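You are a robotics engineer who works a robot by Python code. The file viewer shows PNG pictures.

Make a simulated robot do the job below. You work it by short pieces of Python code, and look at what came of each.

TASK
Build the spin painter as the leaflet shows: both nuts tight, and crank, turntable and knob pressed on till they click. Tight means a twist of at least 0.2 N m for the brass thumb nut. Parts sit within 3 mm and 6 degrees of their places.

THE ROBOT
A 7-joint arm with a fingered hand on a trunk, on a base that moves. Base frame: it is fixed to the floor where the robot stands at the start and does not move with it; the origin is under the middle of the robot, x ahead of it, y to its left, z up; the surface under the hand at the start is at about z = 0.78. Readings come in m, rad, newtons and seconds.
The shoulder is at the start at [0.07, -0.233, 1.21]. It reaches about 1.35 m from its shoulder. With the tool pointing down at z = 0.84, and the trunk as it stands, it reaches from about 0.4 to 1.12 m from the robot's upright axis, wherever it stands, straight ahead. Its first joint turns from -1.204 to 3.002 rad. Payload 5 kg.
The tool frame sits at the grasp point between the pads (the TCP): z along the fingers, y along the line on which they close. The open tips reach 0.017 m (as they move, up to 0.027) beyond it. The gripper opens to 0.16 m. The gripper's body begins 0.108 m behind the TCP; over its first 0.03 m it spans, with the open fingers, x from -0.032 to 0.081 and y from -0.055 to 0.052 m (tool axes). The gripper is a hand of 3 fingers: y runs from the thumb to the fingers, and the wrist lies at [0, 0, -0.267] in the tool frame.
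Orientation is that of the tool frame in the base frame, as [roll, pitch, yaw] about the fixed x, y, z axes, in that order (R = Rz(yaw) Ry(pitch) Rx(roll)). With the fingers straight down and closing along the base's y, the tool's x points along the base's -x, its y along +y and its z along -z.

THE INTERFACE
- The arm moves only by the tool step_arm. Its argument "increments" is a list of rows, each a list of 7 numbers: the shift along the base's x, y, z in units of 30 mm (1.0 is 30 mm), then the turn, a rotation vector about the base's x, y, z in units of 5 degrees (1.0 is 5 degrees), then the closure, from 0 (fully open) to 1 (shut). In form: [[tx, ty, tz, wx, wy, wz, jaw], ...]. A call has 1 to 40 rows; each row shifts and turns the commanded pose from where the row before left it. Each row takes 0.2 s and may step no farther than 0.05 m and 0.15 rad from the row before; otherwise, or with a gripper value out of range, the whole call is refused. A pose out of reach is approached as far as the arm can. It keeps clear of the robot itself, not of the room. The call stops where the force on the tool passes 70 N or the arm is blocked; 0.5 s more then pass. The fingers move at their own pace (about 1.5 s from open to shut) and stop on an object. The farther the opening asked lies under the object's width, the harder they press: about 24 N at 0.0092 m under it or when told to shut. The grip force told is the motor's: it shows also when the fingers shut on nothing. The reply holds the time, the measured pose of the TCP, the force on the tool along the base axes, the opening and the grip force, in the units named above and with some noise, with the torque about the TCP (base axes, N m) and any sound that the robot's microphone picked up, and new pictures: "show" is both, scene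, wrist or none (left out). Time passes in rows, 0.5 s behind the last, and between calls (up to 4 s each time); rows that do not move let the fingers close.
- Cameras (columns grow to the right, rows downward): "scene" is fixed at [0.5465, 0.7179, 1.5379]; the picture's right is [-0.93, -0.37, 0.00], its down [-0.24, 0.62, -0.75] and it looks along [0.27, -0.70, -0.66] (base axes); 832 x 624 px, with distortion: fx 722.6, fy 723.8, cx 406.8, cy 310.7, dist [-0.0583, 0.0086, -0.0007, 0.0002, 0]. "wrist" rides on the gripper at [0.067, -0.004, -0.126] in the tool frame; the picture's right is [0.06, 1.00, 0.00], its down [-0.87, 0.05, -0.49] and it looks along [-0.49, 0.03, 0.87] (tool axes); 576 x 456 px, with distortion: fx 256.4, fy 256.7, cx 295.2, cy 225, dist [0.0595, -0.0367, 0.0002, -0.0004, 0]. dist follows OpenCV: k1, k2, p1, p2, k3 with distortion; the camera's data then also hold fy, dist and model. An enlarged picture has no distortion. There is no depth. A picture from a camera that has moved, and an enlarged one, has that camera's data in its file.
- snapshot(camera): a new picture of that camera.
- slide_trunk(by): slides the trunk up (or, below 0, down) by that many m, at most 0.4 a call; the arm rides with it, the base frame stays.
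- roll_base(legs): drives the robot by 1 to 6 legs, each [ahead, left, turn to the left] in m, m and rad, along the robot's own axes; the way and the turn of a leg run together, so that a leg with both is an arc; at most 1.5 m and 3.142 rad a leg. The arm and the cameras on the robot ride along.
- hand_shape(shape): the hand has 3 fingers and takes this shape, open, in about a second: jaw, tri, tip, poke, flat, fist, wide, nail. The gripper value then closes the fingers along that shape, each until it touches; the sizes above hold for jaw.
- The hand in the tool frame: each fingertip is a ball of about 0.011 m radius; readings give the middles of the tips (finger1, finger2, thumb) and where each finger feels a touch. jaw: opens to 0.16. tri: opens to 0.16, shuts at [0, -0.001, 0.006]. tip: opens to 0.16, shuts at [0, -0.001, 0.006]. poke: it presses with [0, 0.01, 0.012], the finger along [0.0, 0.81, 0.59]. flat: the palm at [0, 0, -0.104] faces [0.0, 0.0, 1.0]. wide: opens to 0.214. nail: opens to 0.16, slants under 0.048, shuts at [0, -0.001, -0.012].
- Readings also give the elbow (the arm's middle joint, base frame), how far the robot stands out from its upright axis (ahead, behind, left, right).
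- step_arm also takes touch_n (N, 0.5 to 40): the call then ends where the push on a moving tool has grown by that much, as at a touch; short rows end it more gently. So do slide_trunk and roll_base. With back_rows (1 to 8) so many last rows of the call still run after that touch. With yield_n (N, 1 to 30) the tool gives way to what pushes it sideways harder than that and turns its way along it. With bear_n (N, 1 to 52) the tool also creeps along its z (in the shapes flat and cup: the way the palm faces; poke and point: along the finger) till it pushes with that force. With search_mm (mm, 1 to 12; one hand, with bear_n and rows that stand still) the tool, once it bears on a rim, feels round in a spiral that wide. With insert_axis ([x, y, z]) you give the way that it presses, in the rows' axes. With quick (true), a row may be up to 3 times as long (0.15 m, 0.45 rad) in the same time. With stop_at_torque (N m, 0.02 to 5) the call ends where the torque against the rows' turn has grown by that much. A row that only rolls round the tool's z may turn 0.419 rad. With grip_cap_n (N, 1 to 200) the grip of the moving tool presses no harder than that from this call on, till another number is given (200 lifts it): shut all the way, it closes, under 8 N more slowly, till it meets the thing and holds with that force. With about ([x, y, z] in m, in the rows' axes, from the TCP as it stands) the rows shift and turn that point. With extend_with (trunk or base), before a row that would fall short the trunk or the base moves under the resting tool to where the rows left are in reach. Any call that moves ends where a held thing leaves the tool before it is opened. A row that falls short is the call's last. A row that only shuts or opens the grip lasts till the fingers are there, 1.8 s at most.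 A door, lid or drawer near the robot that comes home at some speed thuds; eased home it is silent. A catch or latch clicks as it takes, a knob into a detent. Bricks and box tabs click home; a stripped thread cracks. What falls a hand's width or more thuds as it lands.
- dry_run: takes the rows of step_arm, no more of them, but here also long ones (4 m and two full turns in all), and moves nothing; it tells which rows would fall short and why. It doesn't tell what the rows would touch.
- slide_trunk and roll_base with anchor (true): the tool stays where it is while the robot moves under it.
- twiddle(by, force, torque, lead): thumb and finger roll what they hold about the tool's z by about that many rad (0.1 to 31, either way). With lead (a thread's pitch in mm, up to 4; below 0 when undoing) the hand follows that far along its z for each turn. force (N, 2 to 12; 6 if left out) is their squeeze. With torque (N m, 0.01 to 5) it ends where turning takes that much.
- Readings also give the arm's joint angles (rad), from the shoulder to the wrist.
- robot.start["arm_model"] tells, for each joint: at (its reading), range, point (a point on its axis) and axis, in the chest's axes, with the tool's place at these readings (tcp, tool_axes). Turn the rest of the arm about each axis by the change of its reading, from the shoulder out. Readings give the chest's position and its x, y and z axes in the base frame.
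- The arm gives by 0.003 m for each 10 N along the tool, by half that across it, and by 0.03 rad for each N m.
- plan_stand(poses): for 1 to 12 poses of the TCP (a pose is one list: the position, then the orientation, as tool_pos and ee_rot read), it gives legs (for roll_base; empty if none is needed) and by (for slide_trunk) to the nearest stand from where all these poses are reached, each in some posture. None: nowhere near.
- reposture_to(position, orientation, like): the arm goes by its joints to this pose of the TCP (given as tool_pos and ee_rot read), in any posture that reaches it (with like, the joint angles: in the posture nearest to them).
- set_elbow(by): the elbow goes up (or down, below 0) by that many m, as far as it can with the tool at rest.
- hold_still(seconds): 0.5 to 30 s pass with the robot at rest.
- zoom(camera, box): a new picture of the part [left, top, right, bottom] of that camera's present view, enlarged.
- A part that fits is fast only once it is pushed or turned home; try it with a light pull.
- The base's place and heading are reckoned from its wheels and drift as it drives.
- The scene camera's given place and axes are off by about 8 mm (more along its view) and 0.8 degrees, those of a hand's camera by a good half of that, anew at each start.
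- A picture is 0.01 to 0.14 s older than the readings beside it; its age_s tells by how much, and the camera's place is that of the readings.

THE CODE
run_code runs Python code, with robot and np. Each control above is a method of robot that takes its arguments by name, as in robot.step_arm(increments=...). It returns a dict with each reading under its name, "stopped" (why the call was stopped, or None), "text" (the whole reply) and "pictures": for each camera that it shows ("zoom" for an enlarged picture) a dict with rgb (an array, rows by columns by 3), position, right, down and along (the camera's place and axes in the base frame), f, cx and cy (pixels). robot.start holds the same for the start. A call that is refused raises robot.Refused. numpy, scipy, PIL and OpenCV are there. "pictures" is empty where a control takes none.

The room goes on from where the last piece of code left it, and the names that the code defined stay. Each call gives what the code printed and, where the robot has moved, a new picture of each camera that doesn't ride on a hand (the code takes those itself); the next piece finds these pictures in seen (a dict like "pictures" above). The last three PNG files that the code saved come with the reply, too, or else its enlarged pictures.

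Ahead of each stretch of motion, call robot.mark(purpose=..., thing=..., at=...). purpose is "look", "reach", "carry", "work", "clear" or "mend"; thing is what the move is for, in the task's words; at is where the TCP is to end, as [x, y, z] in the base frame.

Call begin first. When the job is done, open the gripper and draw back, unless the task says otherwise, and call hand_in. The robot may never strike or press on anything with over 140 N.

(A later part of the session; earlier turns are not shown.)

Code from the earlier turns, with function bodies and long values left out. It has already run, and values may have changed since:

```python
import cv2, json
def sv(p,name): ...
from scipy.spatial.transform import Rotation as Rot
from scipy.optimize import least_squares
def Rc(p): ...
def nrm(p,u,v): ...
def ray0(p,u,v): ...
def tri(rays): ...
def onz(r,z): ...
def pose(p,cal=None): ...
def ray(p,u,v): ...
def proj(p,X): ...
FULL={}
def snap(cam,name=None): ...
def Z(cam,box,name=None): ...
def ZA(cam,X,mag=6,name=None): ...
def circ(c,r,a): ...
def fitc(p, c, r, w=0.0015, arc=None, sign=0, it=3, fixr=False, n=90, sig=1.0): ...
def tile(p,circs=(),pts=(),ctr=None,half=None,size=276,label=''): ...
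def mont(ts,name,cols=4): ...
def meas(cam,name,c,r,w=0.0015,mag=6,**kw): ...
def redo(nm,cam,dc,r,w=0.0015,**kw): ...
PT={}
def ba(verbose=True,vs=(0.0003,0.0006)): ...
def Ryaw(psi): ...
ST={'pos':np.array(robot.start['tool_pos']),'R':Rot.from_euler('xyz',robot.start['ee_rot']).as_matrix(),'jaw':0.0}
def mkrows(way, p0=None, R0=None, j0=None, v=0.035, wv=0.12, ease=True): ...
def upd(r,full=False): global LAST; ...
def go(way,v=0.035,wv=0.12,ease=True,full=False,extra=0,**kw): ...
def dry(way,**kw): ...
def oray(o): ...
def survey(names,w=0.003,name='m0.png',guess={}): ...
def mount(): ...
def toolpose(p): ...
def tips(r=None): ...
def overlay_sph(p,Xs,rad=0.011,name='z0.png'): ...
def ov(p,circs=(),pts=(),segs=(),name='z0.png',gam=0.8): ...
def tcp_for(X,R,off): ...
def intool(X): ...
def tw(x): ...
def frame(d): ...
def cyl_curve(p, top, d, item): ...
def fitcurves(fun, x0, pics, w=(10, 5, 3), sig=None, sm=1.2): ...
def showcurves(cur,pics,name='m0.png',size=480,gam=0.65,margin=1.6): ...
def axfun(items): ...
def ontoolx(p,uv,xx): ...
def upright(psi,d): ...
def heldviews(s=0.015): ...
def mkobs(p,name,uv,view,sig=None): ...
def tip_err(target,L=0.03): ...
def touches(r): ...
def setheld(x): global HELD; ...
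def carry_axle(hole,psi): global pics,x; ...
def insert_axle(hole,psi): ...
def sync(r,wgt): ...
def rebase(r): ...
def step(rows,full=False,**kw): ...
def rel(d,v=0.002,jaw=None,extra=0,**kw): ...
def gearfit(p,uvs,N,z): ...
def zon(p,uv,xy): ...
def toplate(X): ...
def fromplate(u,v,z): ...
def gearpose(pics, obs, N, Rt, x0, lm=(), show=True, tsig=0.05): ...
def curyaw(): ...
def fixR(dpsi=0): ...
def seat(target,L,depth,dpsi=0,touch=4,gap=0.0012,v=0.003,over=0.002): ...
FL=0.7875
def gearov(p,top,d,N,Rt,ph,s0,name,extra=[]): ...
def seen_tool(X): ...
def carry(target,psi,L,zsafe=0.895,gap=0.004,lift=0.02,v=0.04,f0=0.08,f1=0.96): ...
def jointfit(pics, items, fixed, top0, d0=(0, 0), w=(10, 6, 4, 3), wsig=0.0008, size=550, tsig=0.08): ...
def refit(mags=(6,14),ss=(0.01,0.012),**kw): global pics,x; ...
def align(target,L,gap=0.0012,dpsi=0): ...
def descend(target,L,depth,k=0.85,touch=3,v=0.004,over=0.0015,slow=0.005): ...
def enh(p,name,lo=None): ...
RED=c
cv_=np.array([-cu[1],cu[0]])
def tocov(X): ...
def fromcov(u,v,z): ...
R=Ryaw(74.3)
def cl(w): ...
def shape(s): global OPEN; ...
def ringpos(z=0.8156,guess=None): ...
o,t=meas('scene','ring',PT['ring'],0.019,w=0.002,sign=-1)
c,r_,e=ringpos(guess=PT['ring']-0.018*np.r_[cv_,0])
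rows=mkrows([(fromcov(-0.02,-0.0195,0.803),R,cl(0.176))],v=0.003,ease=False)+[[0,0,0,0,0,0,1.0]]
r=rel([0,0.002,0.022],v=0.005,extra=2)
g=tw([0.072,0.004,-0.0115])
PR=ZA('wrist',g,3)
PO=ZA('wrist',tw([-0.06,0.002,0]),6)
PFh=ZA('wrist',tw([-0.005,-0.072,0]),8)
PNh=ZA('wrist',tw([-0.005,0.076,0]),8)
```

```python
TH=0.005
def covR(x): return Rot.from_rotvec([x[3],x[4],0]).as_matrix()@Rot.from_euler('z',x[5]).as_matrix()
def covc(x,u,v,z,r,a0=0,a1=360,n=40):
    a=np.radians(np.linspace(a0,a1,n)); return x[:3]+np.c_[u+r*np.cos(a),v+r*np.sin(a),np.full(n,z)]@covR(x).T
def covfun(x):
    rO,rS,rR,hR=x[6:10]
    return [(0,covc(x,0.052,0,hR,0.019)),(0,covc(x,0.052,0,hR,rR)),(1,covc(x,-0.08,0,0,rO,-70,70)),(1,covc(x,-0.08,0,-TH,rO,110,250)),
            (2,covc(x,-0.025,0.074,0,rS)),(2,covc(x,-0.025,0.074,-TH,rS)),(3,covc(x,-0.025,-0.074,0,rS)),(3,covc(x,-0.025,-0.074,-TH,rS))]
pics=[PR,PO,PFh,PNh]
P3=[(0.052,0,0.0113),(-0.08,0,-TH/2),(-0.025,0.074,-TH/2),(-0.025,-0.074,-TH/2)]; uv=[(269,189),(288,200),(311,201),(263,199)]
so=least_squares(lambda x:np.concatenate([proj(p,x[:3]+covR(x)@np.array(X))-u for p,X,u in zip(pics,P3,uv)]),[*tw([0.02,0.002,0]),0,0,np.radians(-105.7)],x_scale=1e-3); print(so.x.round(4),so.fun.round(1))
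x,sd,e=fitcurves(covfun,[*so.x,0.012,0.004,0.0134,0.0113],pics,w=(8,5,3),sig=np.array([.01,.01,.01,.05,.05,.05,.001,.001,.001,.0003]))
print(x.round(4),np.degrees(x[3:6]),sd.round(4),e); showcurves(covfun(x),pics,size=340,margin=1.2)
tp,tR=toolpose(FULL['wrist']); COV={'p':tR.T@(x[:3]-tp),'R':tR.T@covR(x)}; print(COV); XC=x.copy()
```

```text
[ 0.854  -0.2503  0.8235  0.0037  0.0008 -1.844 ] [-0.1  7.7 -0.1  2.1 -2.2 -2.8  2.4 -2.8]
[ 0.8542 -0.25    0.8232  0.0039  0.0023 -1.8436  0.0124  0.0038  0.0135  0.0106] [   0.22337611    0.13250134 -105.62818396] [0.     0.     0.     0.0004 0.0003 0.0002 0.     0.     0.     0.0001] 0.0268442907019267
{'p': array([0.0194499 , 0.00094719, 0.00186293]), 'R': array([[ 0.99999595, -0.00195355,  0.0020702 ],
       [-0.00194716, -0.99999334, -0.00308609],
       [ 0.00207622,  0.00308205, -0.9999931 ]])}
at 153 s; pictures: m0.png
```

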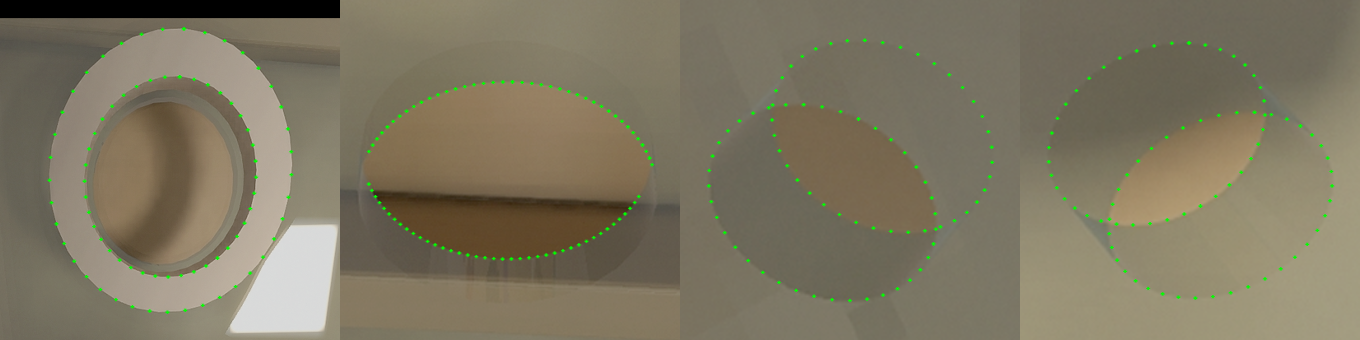

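```python
ax_=(PT['h_pur']-PT['h_org'])[:2]; ax_/=np.linalg.norm(ax_); ay_=np.array([-ax_[1],ax_[0]]); AXA=np.arctan2(ax_[1],ax_[0])
def cov_tcp(ztop):
    Rw=Rot.from_euler('z',AXA).as_matrix(); R=Rw@COV['R'].T; return np.r_[PT['h_grn'][:2],ztop]-R@COV['p'],R
T,R=cov_tcp(0.8636); p0=ST['pos']
r=go([(np.r_[p0[:2]+[0,0.004],0.86],None,None,0.015),(np.r_[(p0+0.15*(T-p0))[:2],0.89],None,None,0.025),(np.r_[(p0+0.97*(T-p0))[:2],0.89],R,None,0.028),(T+[0,0,0.01],R,None,0.012),(T,R,None,0.007)],extra=2); print(r['fingertips'])
def covlook():
    global pics
    tp,tR=toolpose(FULL['wrist']); o=tp+tR@COV['p']; Rw=tR@COV['R']; W=lambda u,v,z:o+Rw@np.array([u,v,z])
    pics=[ZA('wrist',W(0.052,0,0.008),3),ZA('wrist',W(-0.08,0,-0.008),4.5),ZA('wrist',W(-0.025,0.074,-0.012),5),ZA('wrist',W(-0.025,-0.074,-0.012),5)]
    yaw=np.arctan2(Rw[1,0],Rw[0,0]); rv=Rot.from_matrix(Rw@Rot.from_euler('z',-yaw).as_matrix()).as_rotvec()
    x,sd,e=fitcurves(covfun,[*o,rv[0],rv[1],yaw,*XC[6:10]],pics,w=(10,5,3),sig=np.array([.002,.002,.002,.01,.01,.01,1e-5,1e-5,1e-5,1e-5]))
    print('cover',x[:3].round(4),np.degrees(x[3:6]).round(2),e); COV['p']=tR.T@(x[:3]-tp); COV['R']=tR.T@covR(x); print(COV['p'].round(4))
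    ims=[]
    for i,(p,(X,r_)) in enumerate(zip(pics,[(np.r_[PT['h_pur'][:2],0.8537],0.0095),(np.r_[PT['h_org'][:2],0.8472],0.0095),(PT['studF'],0.002),(PT['studN'],0.002)])):
        q=dict(p); q['rgb']=enh(p,None); im=ov(q,[(X,r_),(X,r_)],name=None,gam=1)
        for k,Xc in covfun(x):
            if k==i:
                for a in proj(p,Xc): cv2.circle(im,(int(a[0]*16),int(a[1]*16)),14,(0,255,0),-1,cv2.LINE_AA,4)
        ims.append(im)
    mont(ims,'m0.png',2); return x
x=covlook()
```

```text
t 157.7 pos [0.8358 0.2034 0.8665] yaw/tilt [78.37 -0.1  -0.21] F [0.5, -0.3, -2.7] T [-0.01, 0.01, 0.05] w 0.1755 g 20.1 stop None
   | mean force: [-0.17, 0.07, -2.82]
   | touch: [[0.0146, 0.0891, 0.0011], [-0.0153, 0.0895, 0.0023], [0.0001, -0.0871, 0.0016]]
   | joints allow a turn about the tool's z of: [3.142, -3.316]
   err mm [ 0.1 -1.5  1.1] mrad [ 2.3 -3.1 -2.7] est [0.8359 0.2036 0.8663]
[[0.0147, 0.0967, 0.0024], [-0.0149, 0.0967, 0.0021], [0.0001, -0.0966, 0.0019]]
cover [0.8308 0.1846 0.8649] [  -0.78    0.13 -101.52] 0.03675781024774371
[0.0194 0.0011 0.0017]
at 158 s; pictures: scene, m0.png
```

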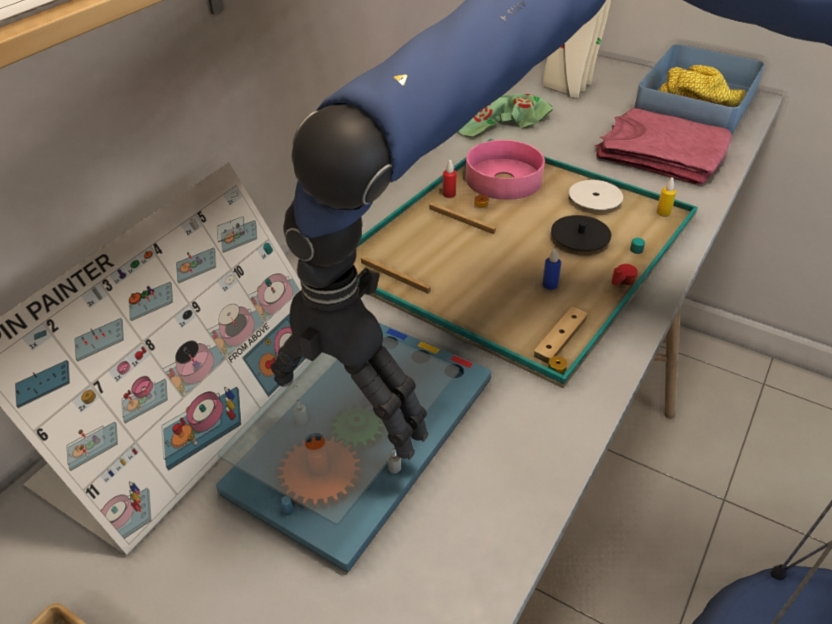

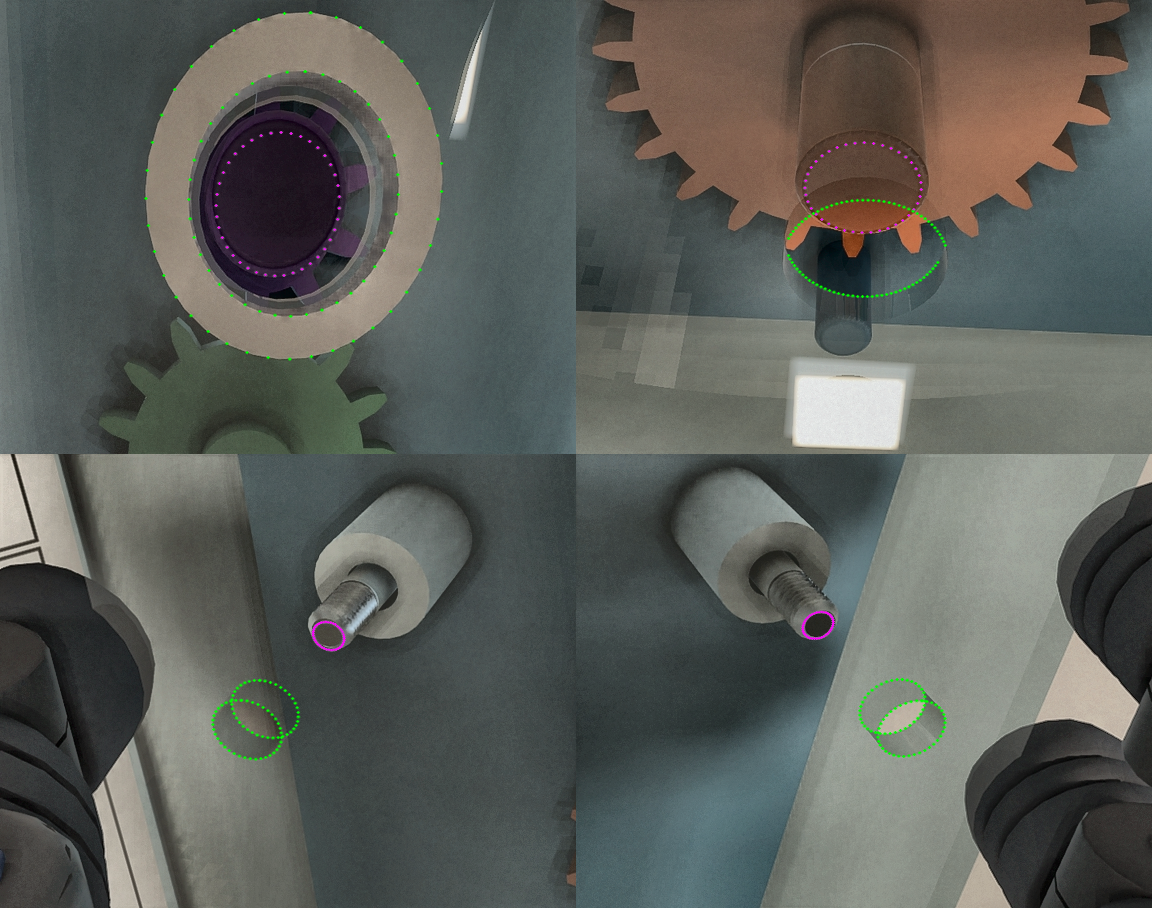

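```python
def covmove(x,ztop,off=(0,0),k=1.0,**kw):
    dR=Rot.from_euler('z',AXA).as_matrix()@covR(x).T; dR=Rot.from_rotvec(k*Rot.from_matrix(dR).as_rotvec()).as_matrix()
    tp,tR=toolpose(FULL['wrist']); tgt=np.r_[x[:2]+k*(PT['h_grn'][:2]+off-x[:2]),ztop]
    d=(tgt-dR@(x[:3]-tp))-tp; print('move',d.round(4))
    p1=ST['pos']+[d[0],d[1],-0.001]; R=dR@ST['R']
    return go([(p1,R,None,0.002),(ST['pos']+d,R,None,0.003)],wv=0.02,ease=False,**kw)
r=covmove(x,0.8447,off=(0,-0.0003),touch_n=3)
x=covlook()
for k in ('studF','studN'):
    o,t=meas('wrist',k,PT[k],0.002,w=0.0008); print(k,(o['c']-PT[k]).round(4),round(o['r'],4),round(o['e'],5))
```

```text
move [ 0.0004 -0.0005 -0.0199]
t 159.6 pos [0.8363 0.2038 0.8476] yaw/tilt [78.87 -0.26  0.54] F [-0.1, 0.5, -2.7] T [0.0, 0.02, 0.01] w 0.1755 g 20.3 stop None
   | touch: [[0.0155, 0.0892, 0.0018], [-0.0149, 0.0888, 0.0019], [0.0008, -0.0865, 0.0026]]
   | joints allow a turn about the tool's z of: [3.142, -3.316]
   err mm [ 0.4 -1.1  2.2] mrad [ 1.7 -3.7  3.4] est [0.8364 0.2033 0.8468]
cover [0.8315 0.185  0.8456] [   0.03   -0.07 -101.01] 0.0418971244029852
[0.0194 0.0011 0.0018]
studF [-0.      0.0001  0.    ] 0.002 4e-05
studN [-0.0006  0.0006  0.    ] 0.002 2e-05
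at 160 s; pictures: scene, m0.png
```

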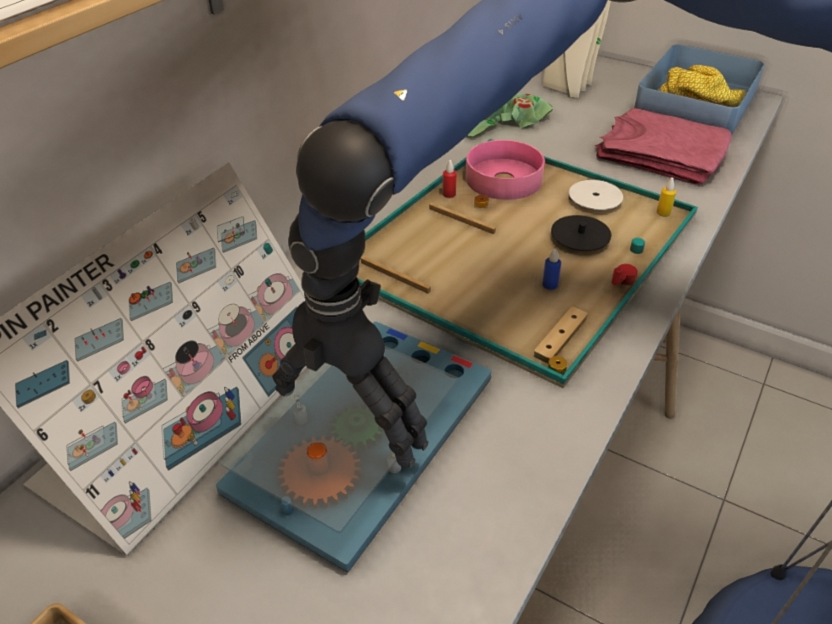

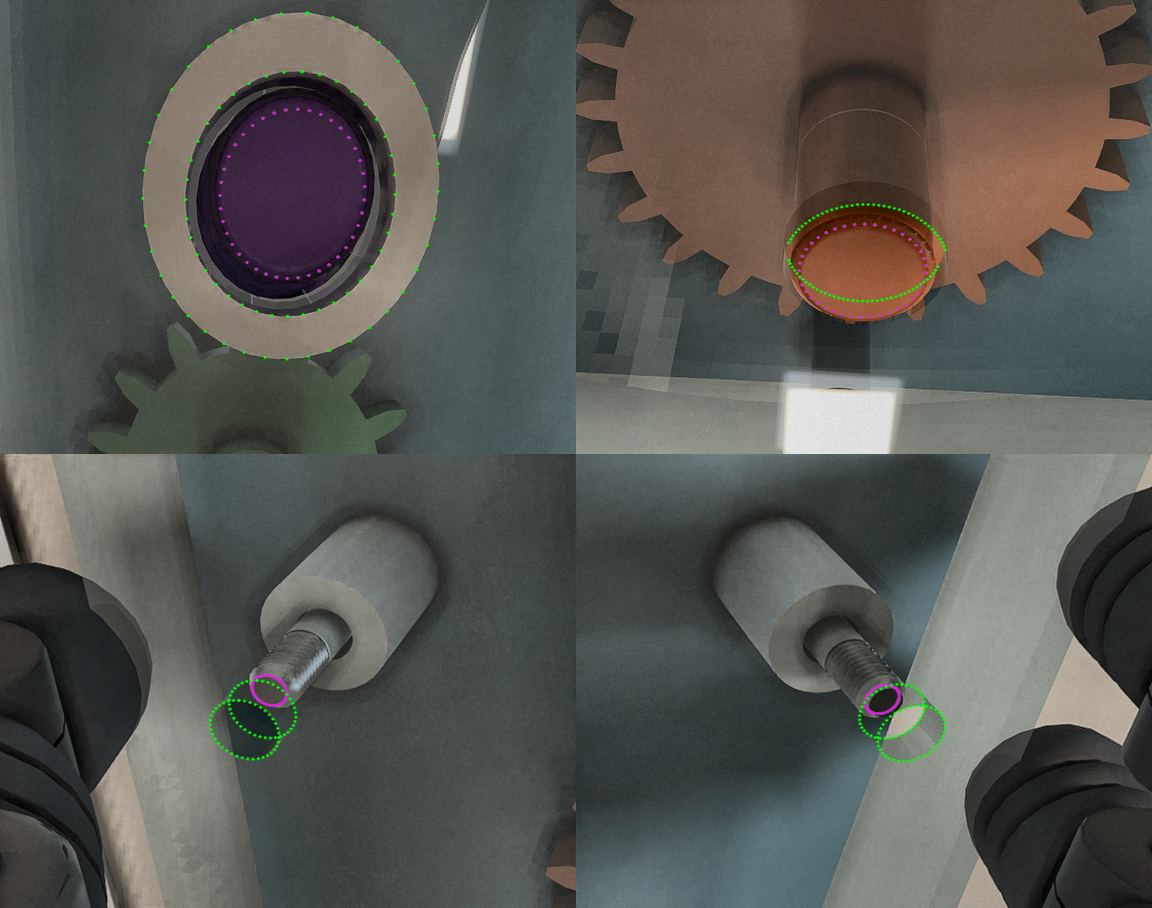

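```python
R=Rot.from_euler('z',-0.45,degrees=True).as_matrix()@ST['R']; p1=ST['pos']+[-0.0003,-0.0003,-0.001]
r=go([(p1,R,None,0.001),(p1-[0,0,0.005],R,None,0.0015),(p1-[0,0,0.0195],R,None,0.0025)],wv=0.01,ease=False,touch_n=4.5)
x=covlook()
```

```text
t 162.6 pos [0.836  0.2028 0.8285] yaw/tilt [78.4  -0.17  0.59] F [0.1, 0.3, -1.4] T [0.03, 0.04, -0.02] w 0.1762 g 20.3 stop stopped in row 11: the force on the tool changed by as much as was asked; the commanded pose now lies on the row's line, as far along as the tool got
   | touch: [[0.0141, 0.0893, 0.0011], [-0.015, 0.0893, 0.0012], [-0.0005, -0.0875, 0.0018]]
   | joints allow a turn about the tool's z of: [3.142, -3.316]
   | stopped in row 11: the force on the tool changed by as much as was asked; the commanded pose now lies on the row's line, as far along as the tool got
cover [0.831  0.184  0.8268] [   0.01    0.15 -101.49] 0.0852422485589757
[0.0194 0.0011 0.0015]
at 163 s; pictures: scene, m0.png
```

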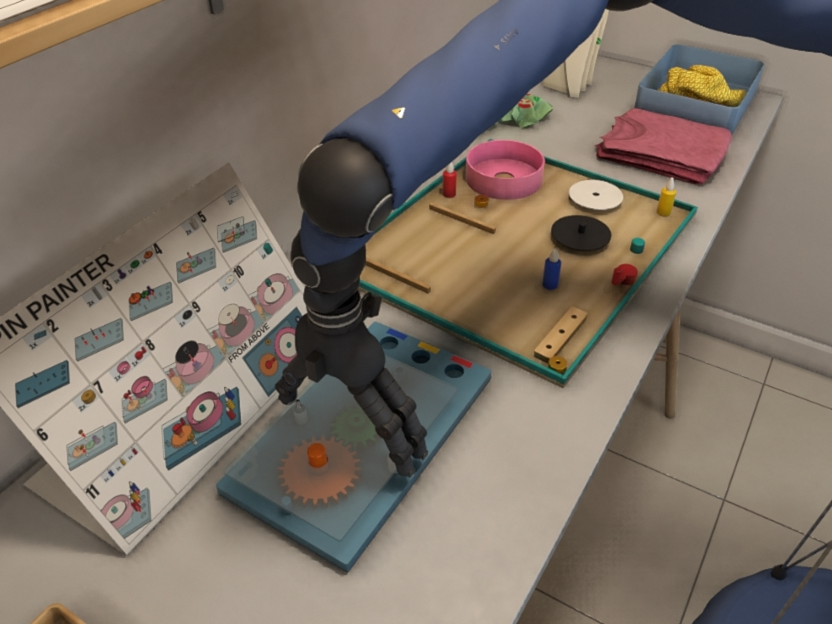

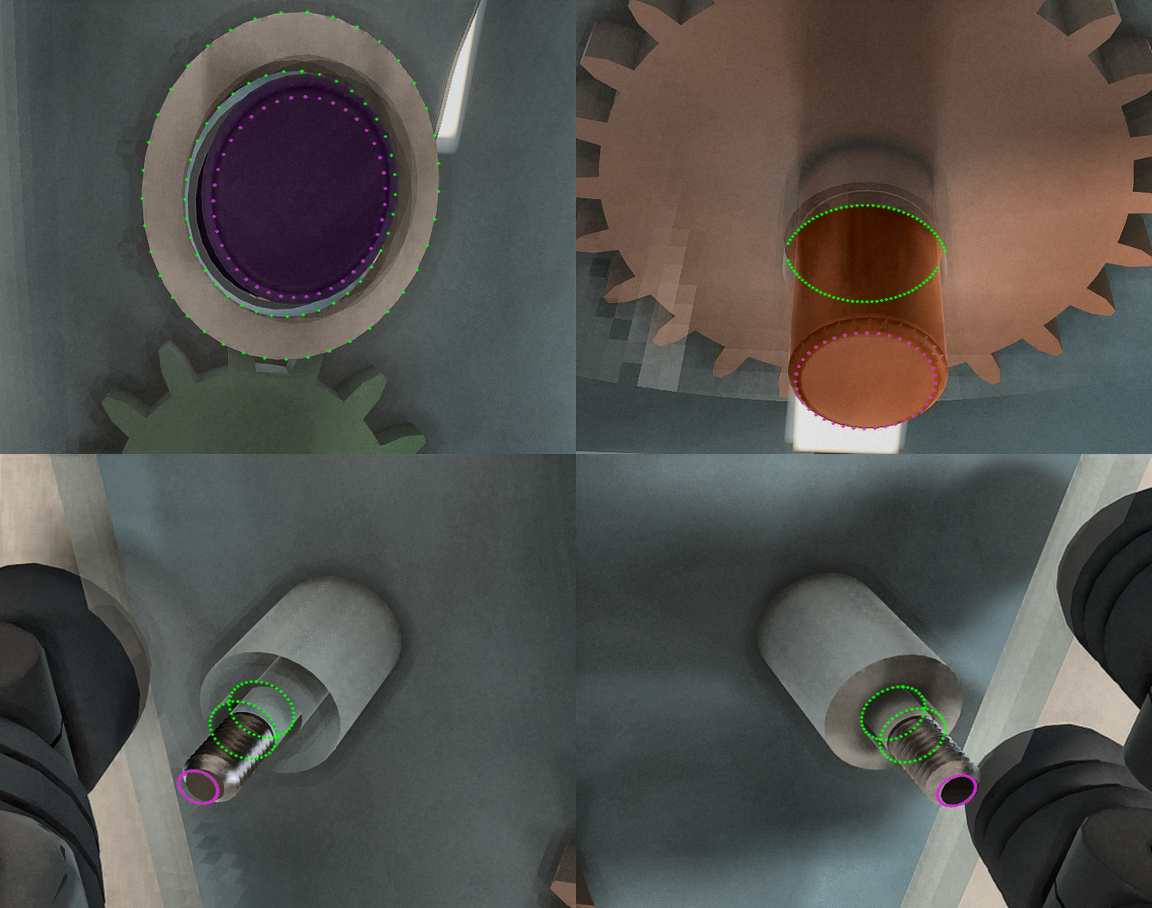

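```python
robot.mark(purpose='clear',thing='clear cover',at=(ST['pos']+[0,0,0.06]).tolist())
r=step([[0,0,0,0,0,0,cl(0.196)],[0,0,0,0,0,0,cl(0.196)]])
p0=ST['pos']
r=go([(p0+[0,0,0.03],None,None,0.015),(np.array([0.83,0.14,0.9]),Ryaw(75),cl(0.18))],v=0.03)
N2=PT['nut2']; R=Ryaw(52); T=tcp_for([N2[0],N2[1],0.875],R,[0,0.003,0])
robot.mark(purpose='reach',thing='first thumb nut',at=[T[0],T[1],0.807])
r=shape('tip'); p0=ST['pos']
r=go([(np.r_[(p0+0.6*(T-p0))[:2],0.9],Ryaw(60),cl(0.034)),(np.r_[(p0+0.96*(T-p0))[:2],0.897],R),(T,R,None,0.018)],v=0.04,extra=2); print(r['fingertips'])
snap('wrist','w0.png'); PH=ZA('scene',tw([0,0,-0.03]),6,'z0.png'); PHw=Z('wrist',[60,150,540,330],'z1.png')
```

```text
t 164.1 pos [0.8358 0.2026 0.8283] yaw/tilt [78.39 -0.25  0.57] F [-1.4, -0.5, 0.4] T [0.02, -0.03, -0.03] w 0.1978 g 0.0 stop None
   | mean force: [0.28, -0.07, -0.09]
   | joints allow a turn about the tool's z of: [3.142, -3.316]
   err mm [-0.2 -0.1 -0.2] mrad [-0.3 -1.4 -0.2] est [0.8364 0.2028 0.8288]
t 165.8 pos [0.8314 0.1393 0.9007] yaw/tilt [75.08 -0.02  0.19] F [-0.7, 0.1, -0.2] T [0.0, 0.0, 0.02] w 0.1826 g 0.0 stop None
   | joints allow a turn about the tool's z of: [2.967, -3.316]
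   err mm [ 1.2 -0.7  1. ] mrad [ 3.2 -0.8  1.4] est [0.8308 0.1396 0.9007]
t 166.7 pos [0.831  0.1391 0.9005] yaw/tilt [75.08  0.04  0.11] F [0.4, -0.2, 0.2] T [0.0, -0.01, -0.03] w 0.1597 g 0.1 stop None
   err mm [ 0.8 -0.9  0.8] mrad [1.9 0.2 1.4] est [0.8308 0.1395 0.9007]
[[0.0147, 0.091, 0.0058], [-0.0151, 0.0916, 0.0057], [0.0004, -0.0918, 0.0054]]
t 171.0 pos [ 0.8365 -0.3934  0.8732] yaw/tilt [51.9  -0.26 -0.11] F [0.7, -0.4, -0.2] T [0.0, -0.01, -0.02] w 0.0347 g 0.1 stop None
   | mean force: [-0.02, 0.11, 0.03]
   | joints allow a turn about the tool's z of: [3.142, -2.967]
   err mm [ 0.4  1.  -0.7] mrad [-0.1 -5.6 -0.7] est [ 0.8367 -0.394   0.8741]
[[0.0146, 0.0267, 0.0056], [-0.0153, 0.0276, 0.0064], [0.0008, -0.0284, 0.0051]]
at 171 s; pictures: scene, w0.png, z0.png, z1.png
```

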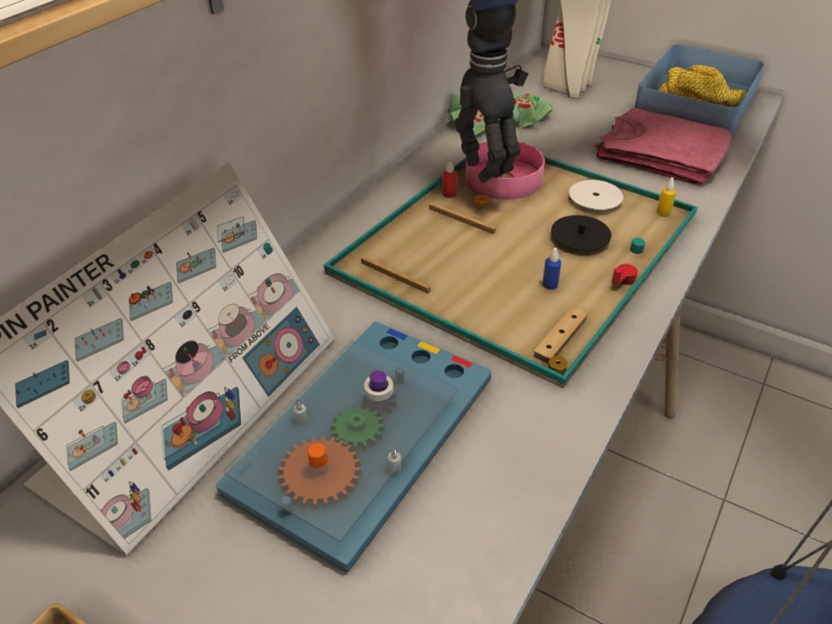

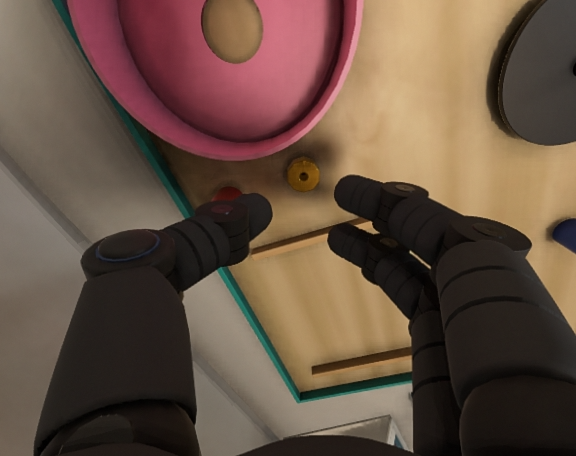

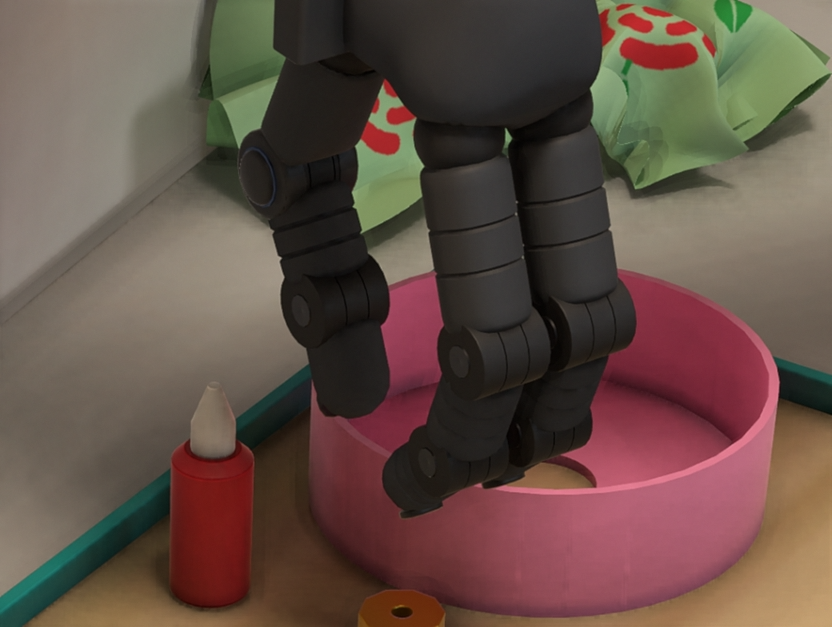

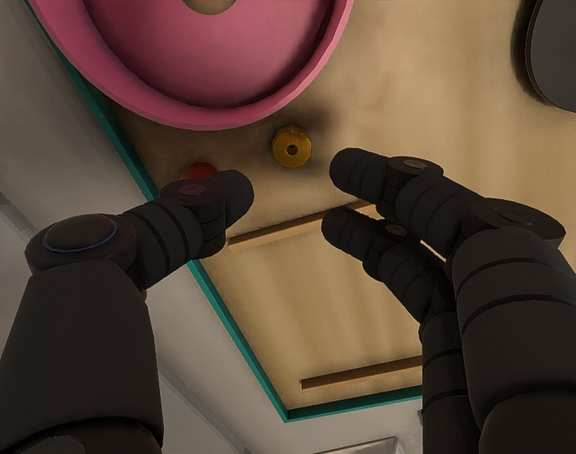

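```python
tp,tR=toolpose(FULL['wrist'])
def knuck(uw,us,xw,xs):
    f=lambda q:np.r_[(proj(PHw,tp+tR@np.array([xw+q[2],q[0],q[1]]))-uw)*0.3,(proj(PH,tp+tR@np.array([xs-q[2],q[0],q[1]]))-us)*0.3]
    so=least_squares(f,[0,-0.02,0.012],x_scale=1e-3); return so.x.round(4),np.abs(so.fun).max().round(1)
print('th dist',knuck((192,189),(301,309),0,0),'th mid',knuck((83,233),(256,178),0,0))
print('f dist',knuck((410,164),(428,461),0.015,-0.015),'f mid',knuck((510,216),(458,361),0.015,-0.015))
o,t=meas('wrist','nut2',N2,0.0034,w=0.002,sign=1); print((o['c']-N2).round(4),seen_tool(o['c']).round(4))
pb=Z('wrist',[60,0,380,170]); c,r_,e,_=fitc(pb,[0.8195,-0.4995,0.8322],0.075,0.004,arc=[(0,150)]); print('bowl',c,r_,e)
```

```text
th dist (array([-0.0382, -0.0201,  0.0138]), np.float64(0.3)) th mid (array([-0.0583, -0.0558,  0.0173]), np.float64(0.4))
f dist (array([ 0.0442, -0.0126,  0.0105]), np.float64(0.7)) f mid (array([ 0.0571, -0.052 ,  0.0118]), np.float64(0.3))
[-0.0012  0.0004  0.    ] [0.0016 0.0031 0.0709]
bowl [ 0.82060831 -0.49657492  0.8322    ] 0.07183392191204509 0.00024393979623361928
at 171 s; pictures: 499_zoom.png, 500_zoom.png
```

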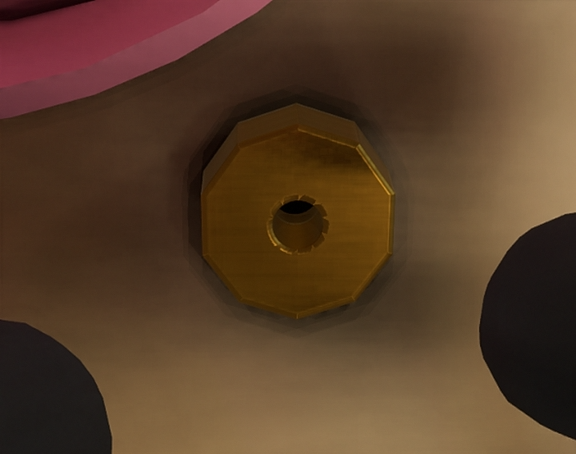

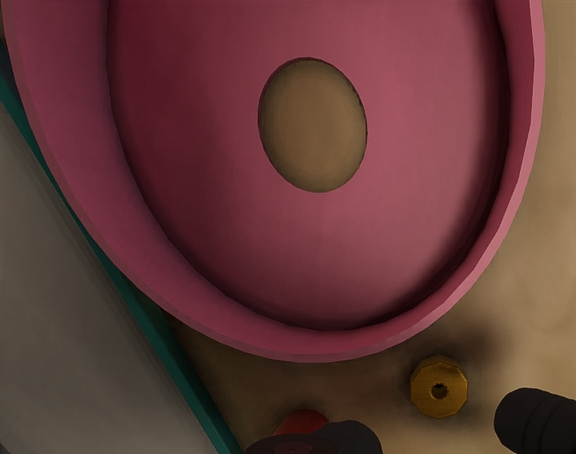

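```python
def handpts(w):
    a=w/0.034; out=[]
    tt=np.array([0,-0.0115-w/2,0.005]); td=tt+[0,-0.012+0.0017*a,-0.0215-0.003*min(a,1.5)]; tm=np.array([0,-0.0485-0.0098*a,-0.0495-0.0063*min(a,1.2)]); tb=np.array([0,-0.03,-0.11])
    for A,B,r0,r1 in((tt,td,0.0118,0.0135),(td,tm,0.0135,0.015),(tm,tb,0.0175,0.0175)):
        out+=[(*(A+s*(B-A)),r0+s*(r1-r0),0) for s in np.linspace(0,1,8)]
    out+=[(x,tt[1]-0.0037,0.0178,0.0015,0) for x in(-0.006,0,0.006)]
    for i,xx in ((1,0.0153),(2,-0.0153)):
        ft=np.array([xx,0.0105+w/2,0.006]); fd=ft+[0,0.020-0.003*a,-0.0185-0.001*a]; fm=np.array([xx,0.049+0.008*a,-0.0494-0.0026*a]); fb=np.array([xx,0.035,-0.104])
        for A,B,r0,r1 in((ft,fd,0.0105,0.012),(fd,fm,0.012,0.013),(fm,fb,0.013,0.013)):
            out+=[(*(A+s*(B-A)),r0+s*(r1-r0),i) for s in np.linspace(0,1,8)]
        out+=[(xx+x,ft[1]+yy,0.017,0.0015,i) for x in(-0.005,0,0.005) for yy in (-0.002,0.003)]
    return np.array(out)
def clear(T,R,w,obst):
    H=handpts(w); P=T+H[:,:3]@R.T; res={}
    for k,ob in obst.items():
        if ob[0]=='c': dr=np.linalg.norm(P[:,:2]-ob[1][:2],axis=1)-ob[2]; zt=ob[3]
        else:
            A,B=np.array(ob[1]),np.array(ob[2]); u=(B-A)/np.linalg.norm(B-A); q=P[:,:2]-(A+B)/2
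            e=np.c_[np.abs(q@u)-np.linalg.norm(B-A)/2,np.abs(q@[-u[1],u[0]])-ob[3]]; dr=np.linalg.norm(np.maximum(e,0),axis=1)+np.minimum(e.max(1),0); zt=ob[4]
        dz=P[:,2]-zt; d=np.hypot(np.maximum(dr,0),np.maximum(dz,0))+np.minimum(np.maximum(dr,dz),0)-H[:,3]; i=d.argmin(); res[k]=(round(d[i]*1e3,1),int(H[i,4]))
    return res
BOWL=np.array([0.8195,-0.4995,0.8322]); BLUE=np.array([0.6627,-0.2055,FL])
OB={'bowl':('c',BOWL,0.075,0.8325),'red':('c',RED,0.013,0.835),'redtip':('c',RED,0.0075,0.8615),'rail':('b',fromcov(0.079,-0.069,0)[:2],fromcov(0.079,0.069,0)[:2],0.0035,0.799)}
for psi in (40,45,50,55,60,90,95,100,105):
    R=Ryaw(psi); print(psi,[ {k:(float(v[0]),v[1]) for k,v in clear(tcp_for([N2[0],N2[1],0.8068],R,[0,0.003,0]),R,w,OB).items()} for w in (0.030,)])
```

```text
40 [{'bowl': (-4.2, 0), 'red': (16.5, 0), 'redtip': (17.8, 0), 'rail': (19.0, 2)}]
45 [{'bowl': (-0.5, 0), 'red': (12.5, 0), 'redtip': (12.5, 0), 'rail': (20.6, 2)}]
50 [{'bowl': (3.3, 0), 'red': (8.6, 0), 'redtip': (7.3, 0), 'rail': (22.5, 2)}]
55 [{'bowl': (7.2, 0), 'red': (5.0, 0), 'redtip': (2.1, 0), 'rail': (24.4, 2)}]
60 [{'bowl': (11.0, 0), 'red': (1.8, 0), 'redtip': (-3.1, 0), 'rail': (26.6, 2)}]
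90 [{'bowl': (5.8, 1), 'red': (-0.9, 0), 'redtip': (-7.9, 0), 'rail': (38.4, 0)}]
95 [{'bowl': (3.3, 1), 'red': (1.8, 0), 'redtip': (-3.0, 0), 'rail': (35.8, 0)}]
100 [{'bowl': (0.0, 1), 'red': (5.0, 0), 'redtip': (2.1, 0), 'rail': (33.2, 0)}]
105 [{'bowl': (-3.8, 1), 'red': (8.6, 0), 'redtip': (7.3, 0), 'rail': (30.7, 0)}]
at 171 s; pictures: none, as the robot has not moved
```

```python
R=Ryaw(51.7); T=tcp_for([N2[0],N2[1],0.8068],R,[0,0.003,0])+[-0.0003,-0.0003,0]
r=go([(T+[0,0,0.06],R,cl(0.030),0.006),(T+[0,0,0.018],R,None,0.012)],ease=False,extra=1)
o,t=meas('wrist','nut2',N2,0.0034,w=0.002,sign=1); st=seen_tool(o['c']); print(st.round(4),o['r'],o['e'],r['fingertips'])
snap('wrist','w0.png'); ZA('scene',tw([0,0,-0.01]),8,'z0.png');
```

```text
t 172.5 pos [ 0.836  -0.3946  0.8242] yaw/tilt [51.57  0.22 -0.04] F [-0.5, -0.4, 0.5] T [0.01, 0.01, 0.05] w 0.029 g 0.1 stop None
   | joints allow a turn about the tool's z of: [3.142, -2.967]
   err mm [ 0.1  0.9 -0.6] mrad [-0.1  0.1 -2.3] est [ 0.8365 -0.3952  0.8247]
[-0.0004  0.0029  0.0219] 0.0034017815430893755 2.2202599272242753e-05 [[0.0148, 0.0263, 0.006], [-0.0142, 0.0246, 0.0068], [-0.0002, -0.0269, 0.0055]]
at 173 s; pictures: scene, w0.png, z0.png
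```

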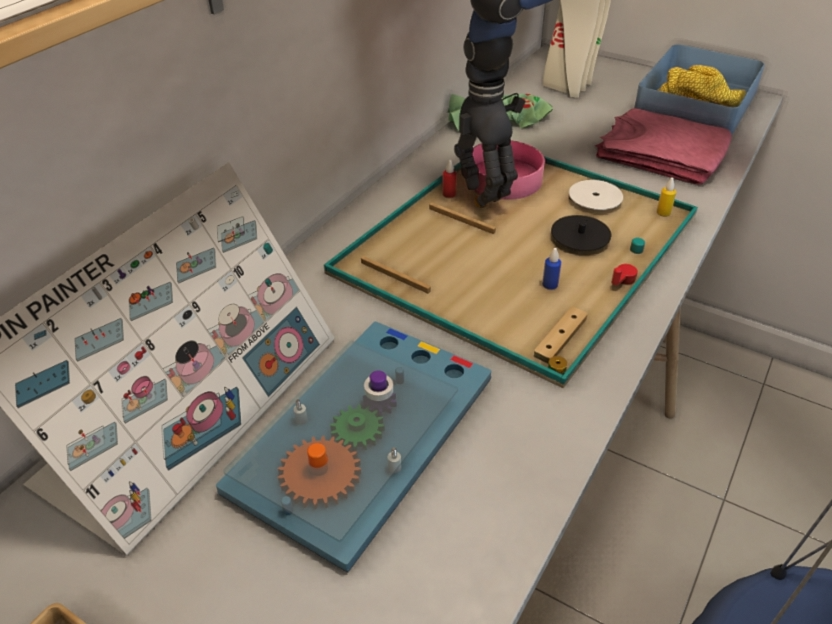

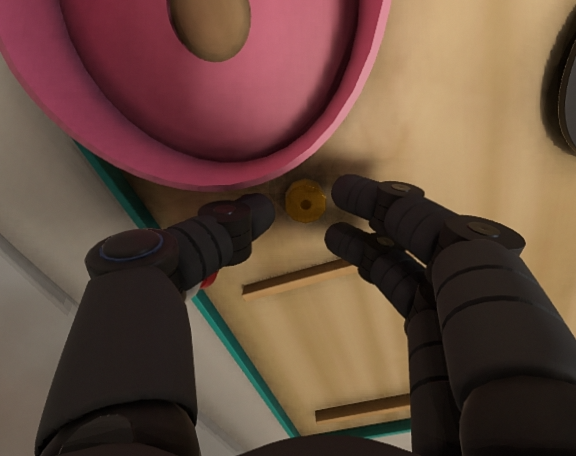

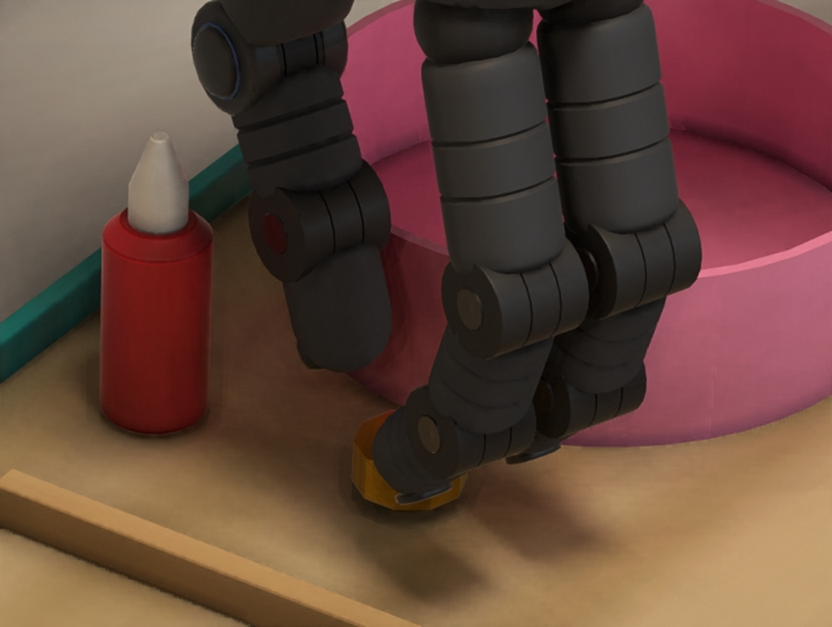

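```python
r=go([(ST['pos']+[0.0002,0.0002,-0.014],None,None,0.005),(ST['pos']+[0.0002,0.0002,-0.0195],None,None,0.0015)],ease=False,touch_n=2)
r=step([[0,0,0,0,0,0,1.0],[0,0,0,0,0,0,1.0]],grip_cap_n=10); print(r['fingertips'])
ov(ZA('wrist',N2,5),[(N2,0.0034)],name='z0.png',gam=0.6); ov(ZA('scene',N2+[0,0,0.01],10),[(N2,0.0034)],name='z1.png',gam=0.7);
```

```text
t 174.5 pos [ 0.8349 -0.3954  0.8068] yaw/tilt [51.6   0.2  -0.08] F [0.6, 0.8, 0.1] T [0.0, -0.02, 0.03] w 0.0291 g 0.0 stop stopped in row 7: the force on the tool changed by as much as was asked; the commanded pose now lies on the row's line, as far along as the tool got
   | joints allow a turn about the tool's z of: [3.142, -2.967]
   | stopped in row 7: the force on the tool changed by as much as was asked; the commanded pose now lies on the row's line, as far along as the tool got
t 175.8 pos [ 0.835  -0.3955  0.8069] yaw/tilt [51.6  0.2 -0.1] F [-0.1, 0.1, 0.3] T [-0.01, 0.04, -0.01] w 0.0133 g 7.1 stop None
   | mean force: [0.01, 0.2, 0.4]
   | touch: [[0.0083, 0.0081, 0.0053], [-0.0091, 0.0123, 0.0076], [0.0001, -0.0101, 0.0047]]
   | joints allow a turn about the tool's z of: [3.142, -2.967]
   err mm [ 0.1 -0.   0.1] mrad [-0.2  0.   0. ] est [ 0.8353 -0.3952  0.8067]
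[[0.0152, 0.0149, 0.0062], [-0.0155, 0.0173, 0.0071], [0.0007, -0.02, 0.0055]]
at 176 s; pictures: scene, z0.png, z1.png
```

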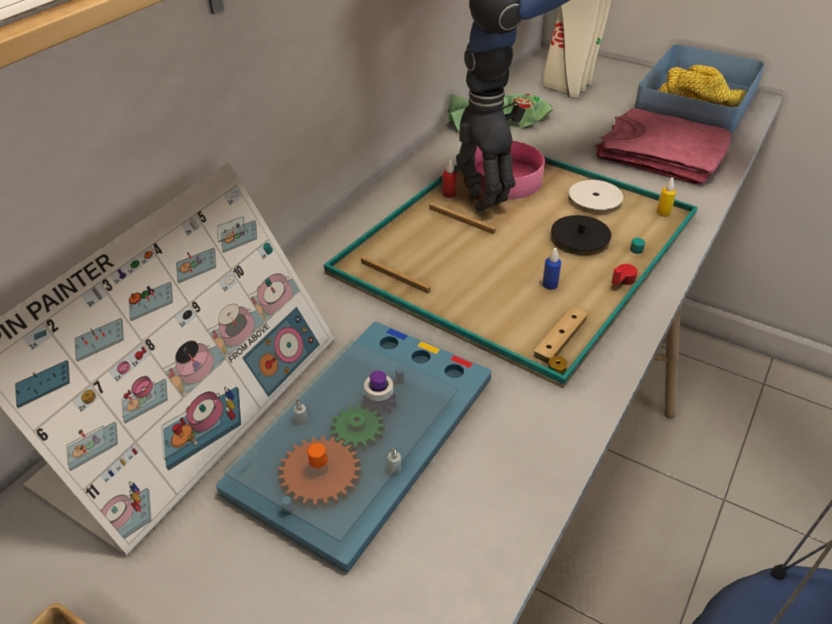

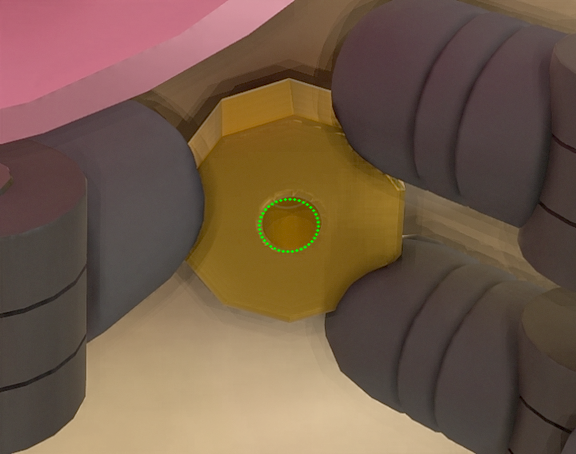

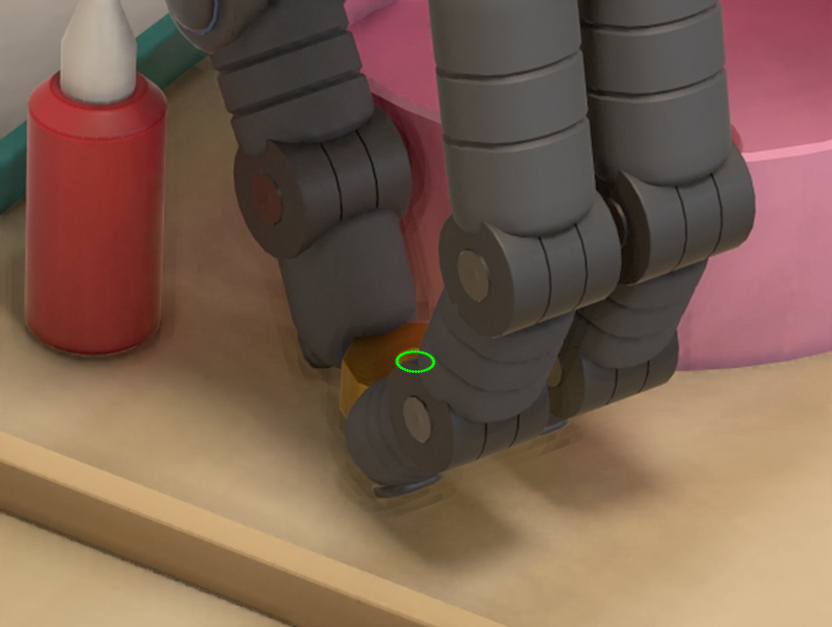

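```python
HELD={'top':np.array([0.0003,0.0028,0.0045]),'d':np.array([0,0,1.])}; LEN=0.0148
robot.mark(purpose='carry',thing='first thumb nut',at=[0.911,0.196,0.855])
R=Ryaw(122); T=tcp_for(PT['studF']+[0,0,0.004],R,HELD['top']+LEN*HELD['d']); p0=ST['pos']
r=go([(p0+[0,0,0.012],None,None,0.006),(p0+[-0.001,0.003,0.06],None,None,0.018),(np.r_[(p0+0.08*(T-p0))[:2],0.895],None,None,0.03),(np.r_[(p0+0.97*(T-p0))[:2],0.895],R),(T+[0,0,0.012],R,None,0.018),(T,R,None,0.01)],v=0.04,extra=2); print(r['fingertips'])
top=tw(HELD['top']); d=ST['R']@HELD['d']
pics=[ZA('wrist',top+0.008*d,5),ZA('scene',top+0.010*d,14)]
for p,n in zip(pics,('z0.png','z1.png')): ov(p,[(top,0.0034),(PT['studF'],0.002)],name=n,gam=0.65)
snap('wrist','w0.png');
```

```text
t 181.9 pos [0.9119 0.1971 0.8628] yaw/tilt [122.09  -0.06   0.25] F [-0.4, -1.2, -0.2] T [0.0, 0.01, -0.01] w 0.0133 g 10.1 stop None
   | mean force: [0.1, -0.04, -0.39]
   | touch: [[0.009, 0.0097, 0.0058], [-0.0087, 0.0124, 0.0071], [0.0002, -0.0103, 0.0045]]
   | joints allow a turn about the tool's z of: [4.014, -2.443]
   err mm [0.7 0.5 1.2] mrad [ 4.4 -1.   1.6] est [0.9115 0.1964 0.862 ]
[[0.0153, 0.0155, 0.0061], [-0.0154, 0.0176, 0.0073], [0.0007, -0.02, 0.0055]]
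at 182 s; pictures: scene, z0.png, z1.png, w0.png
```

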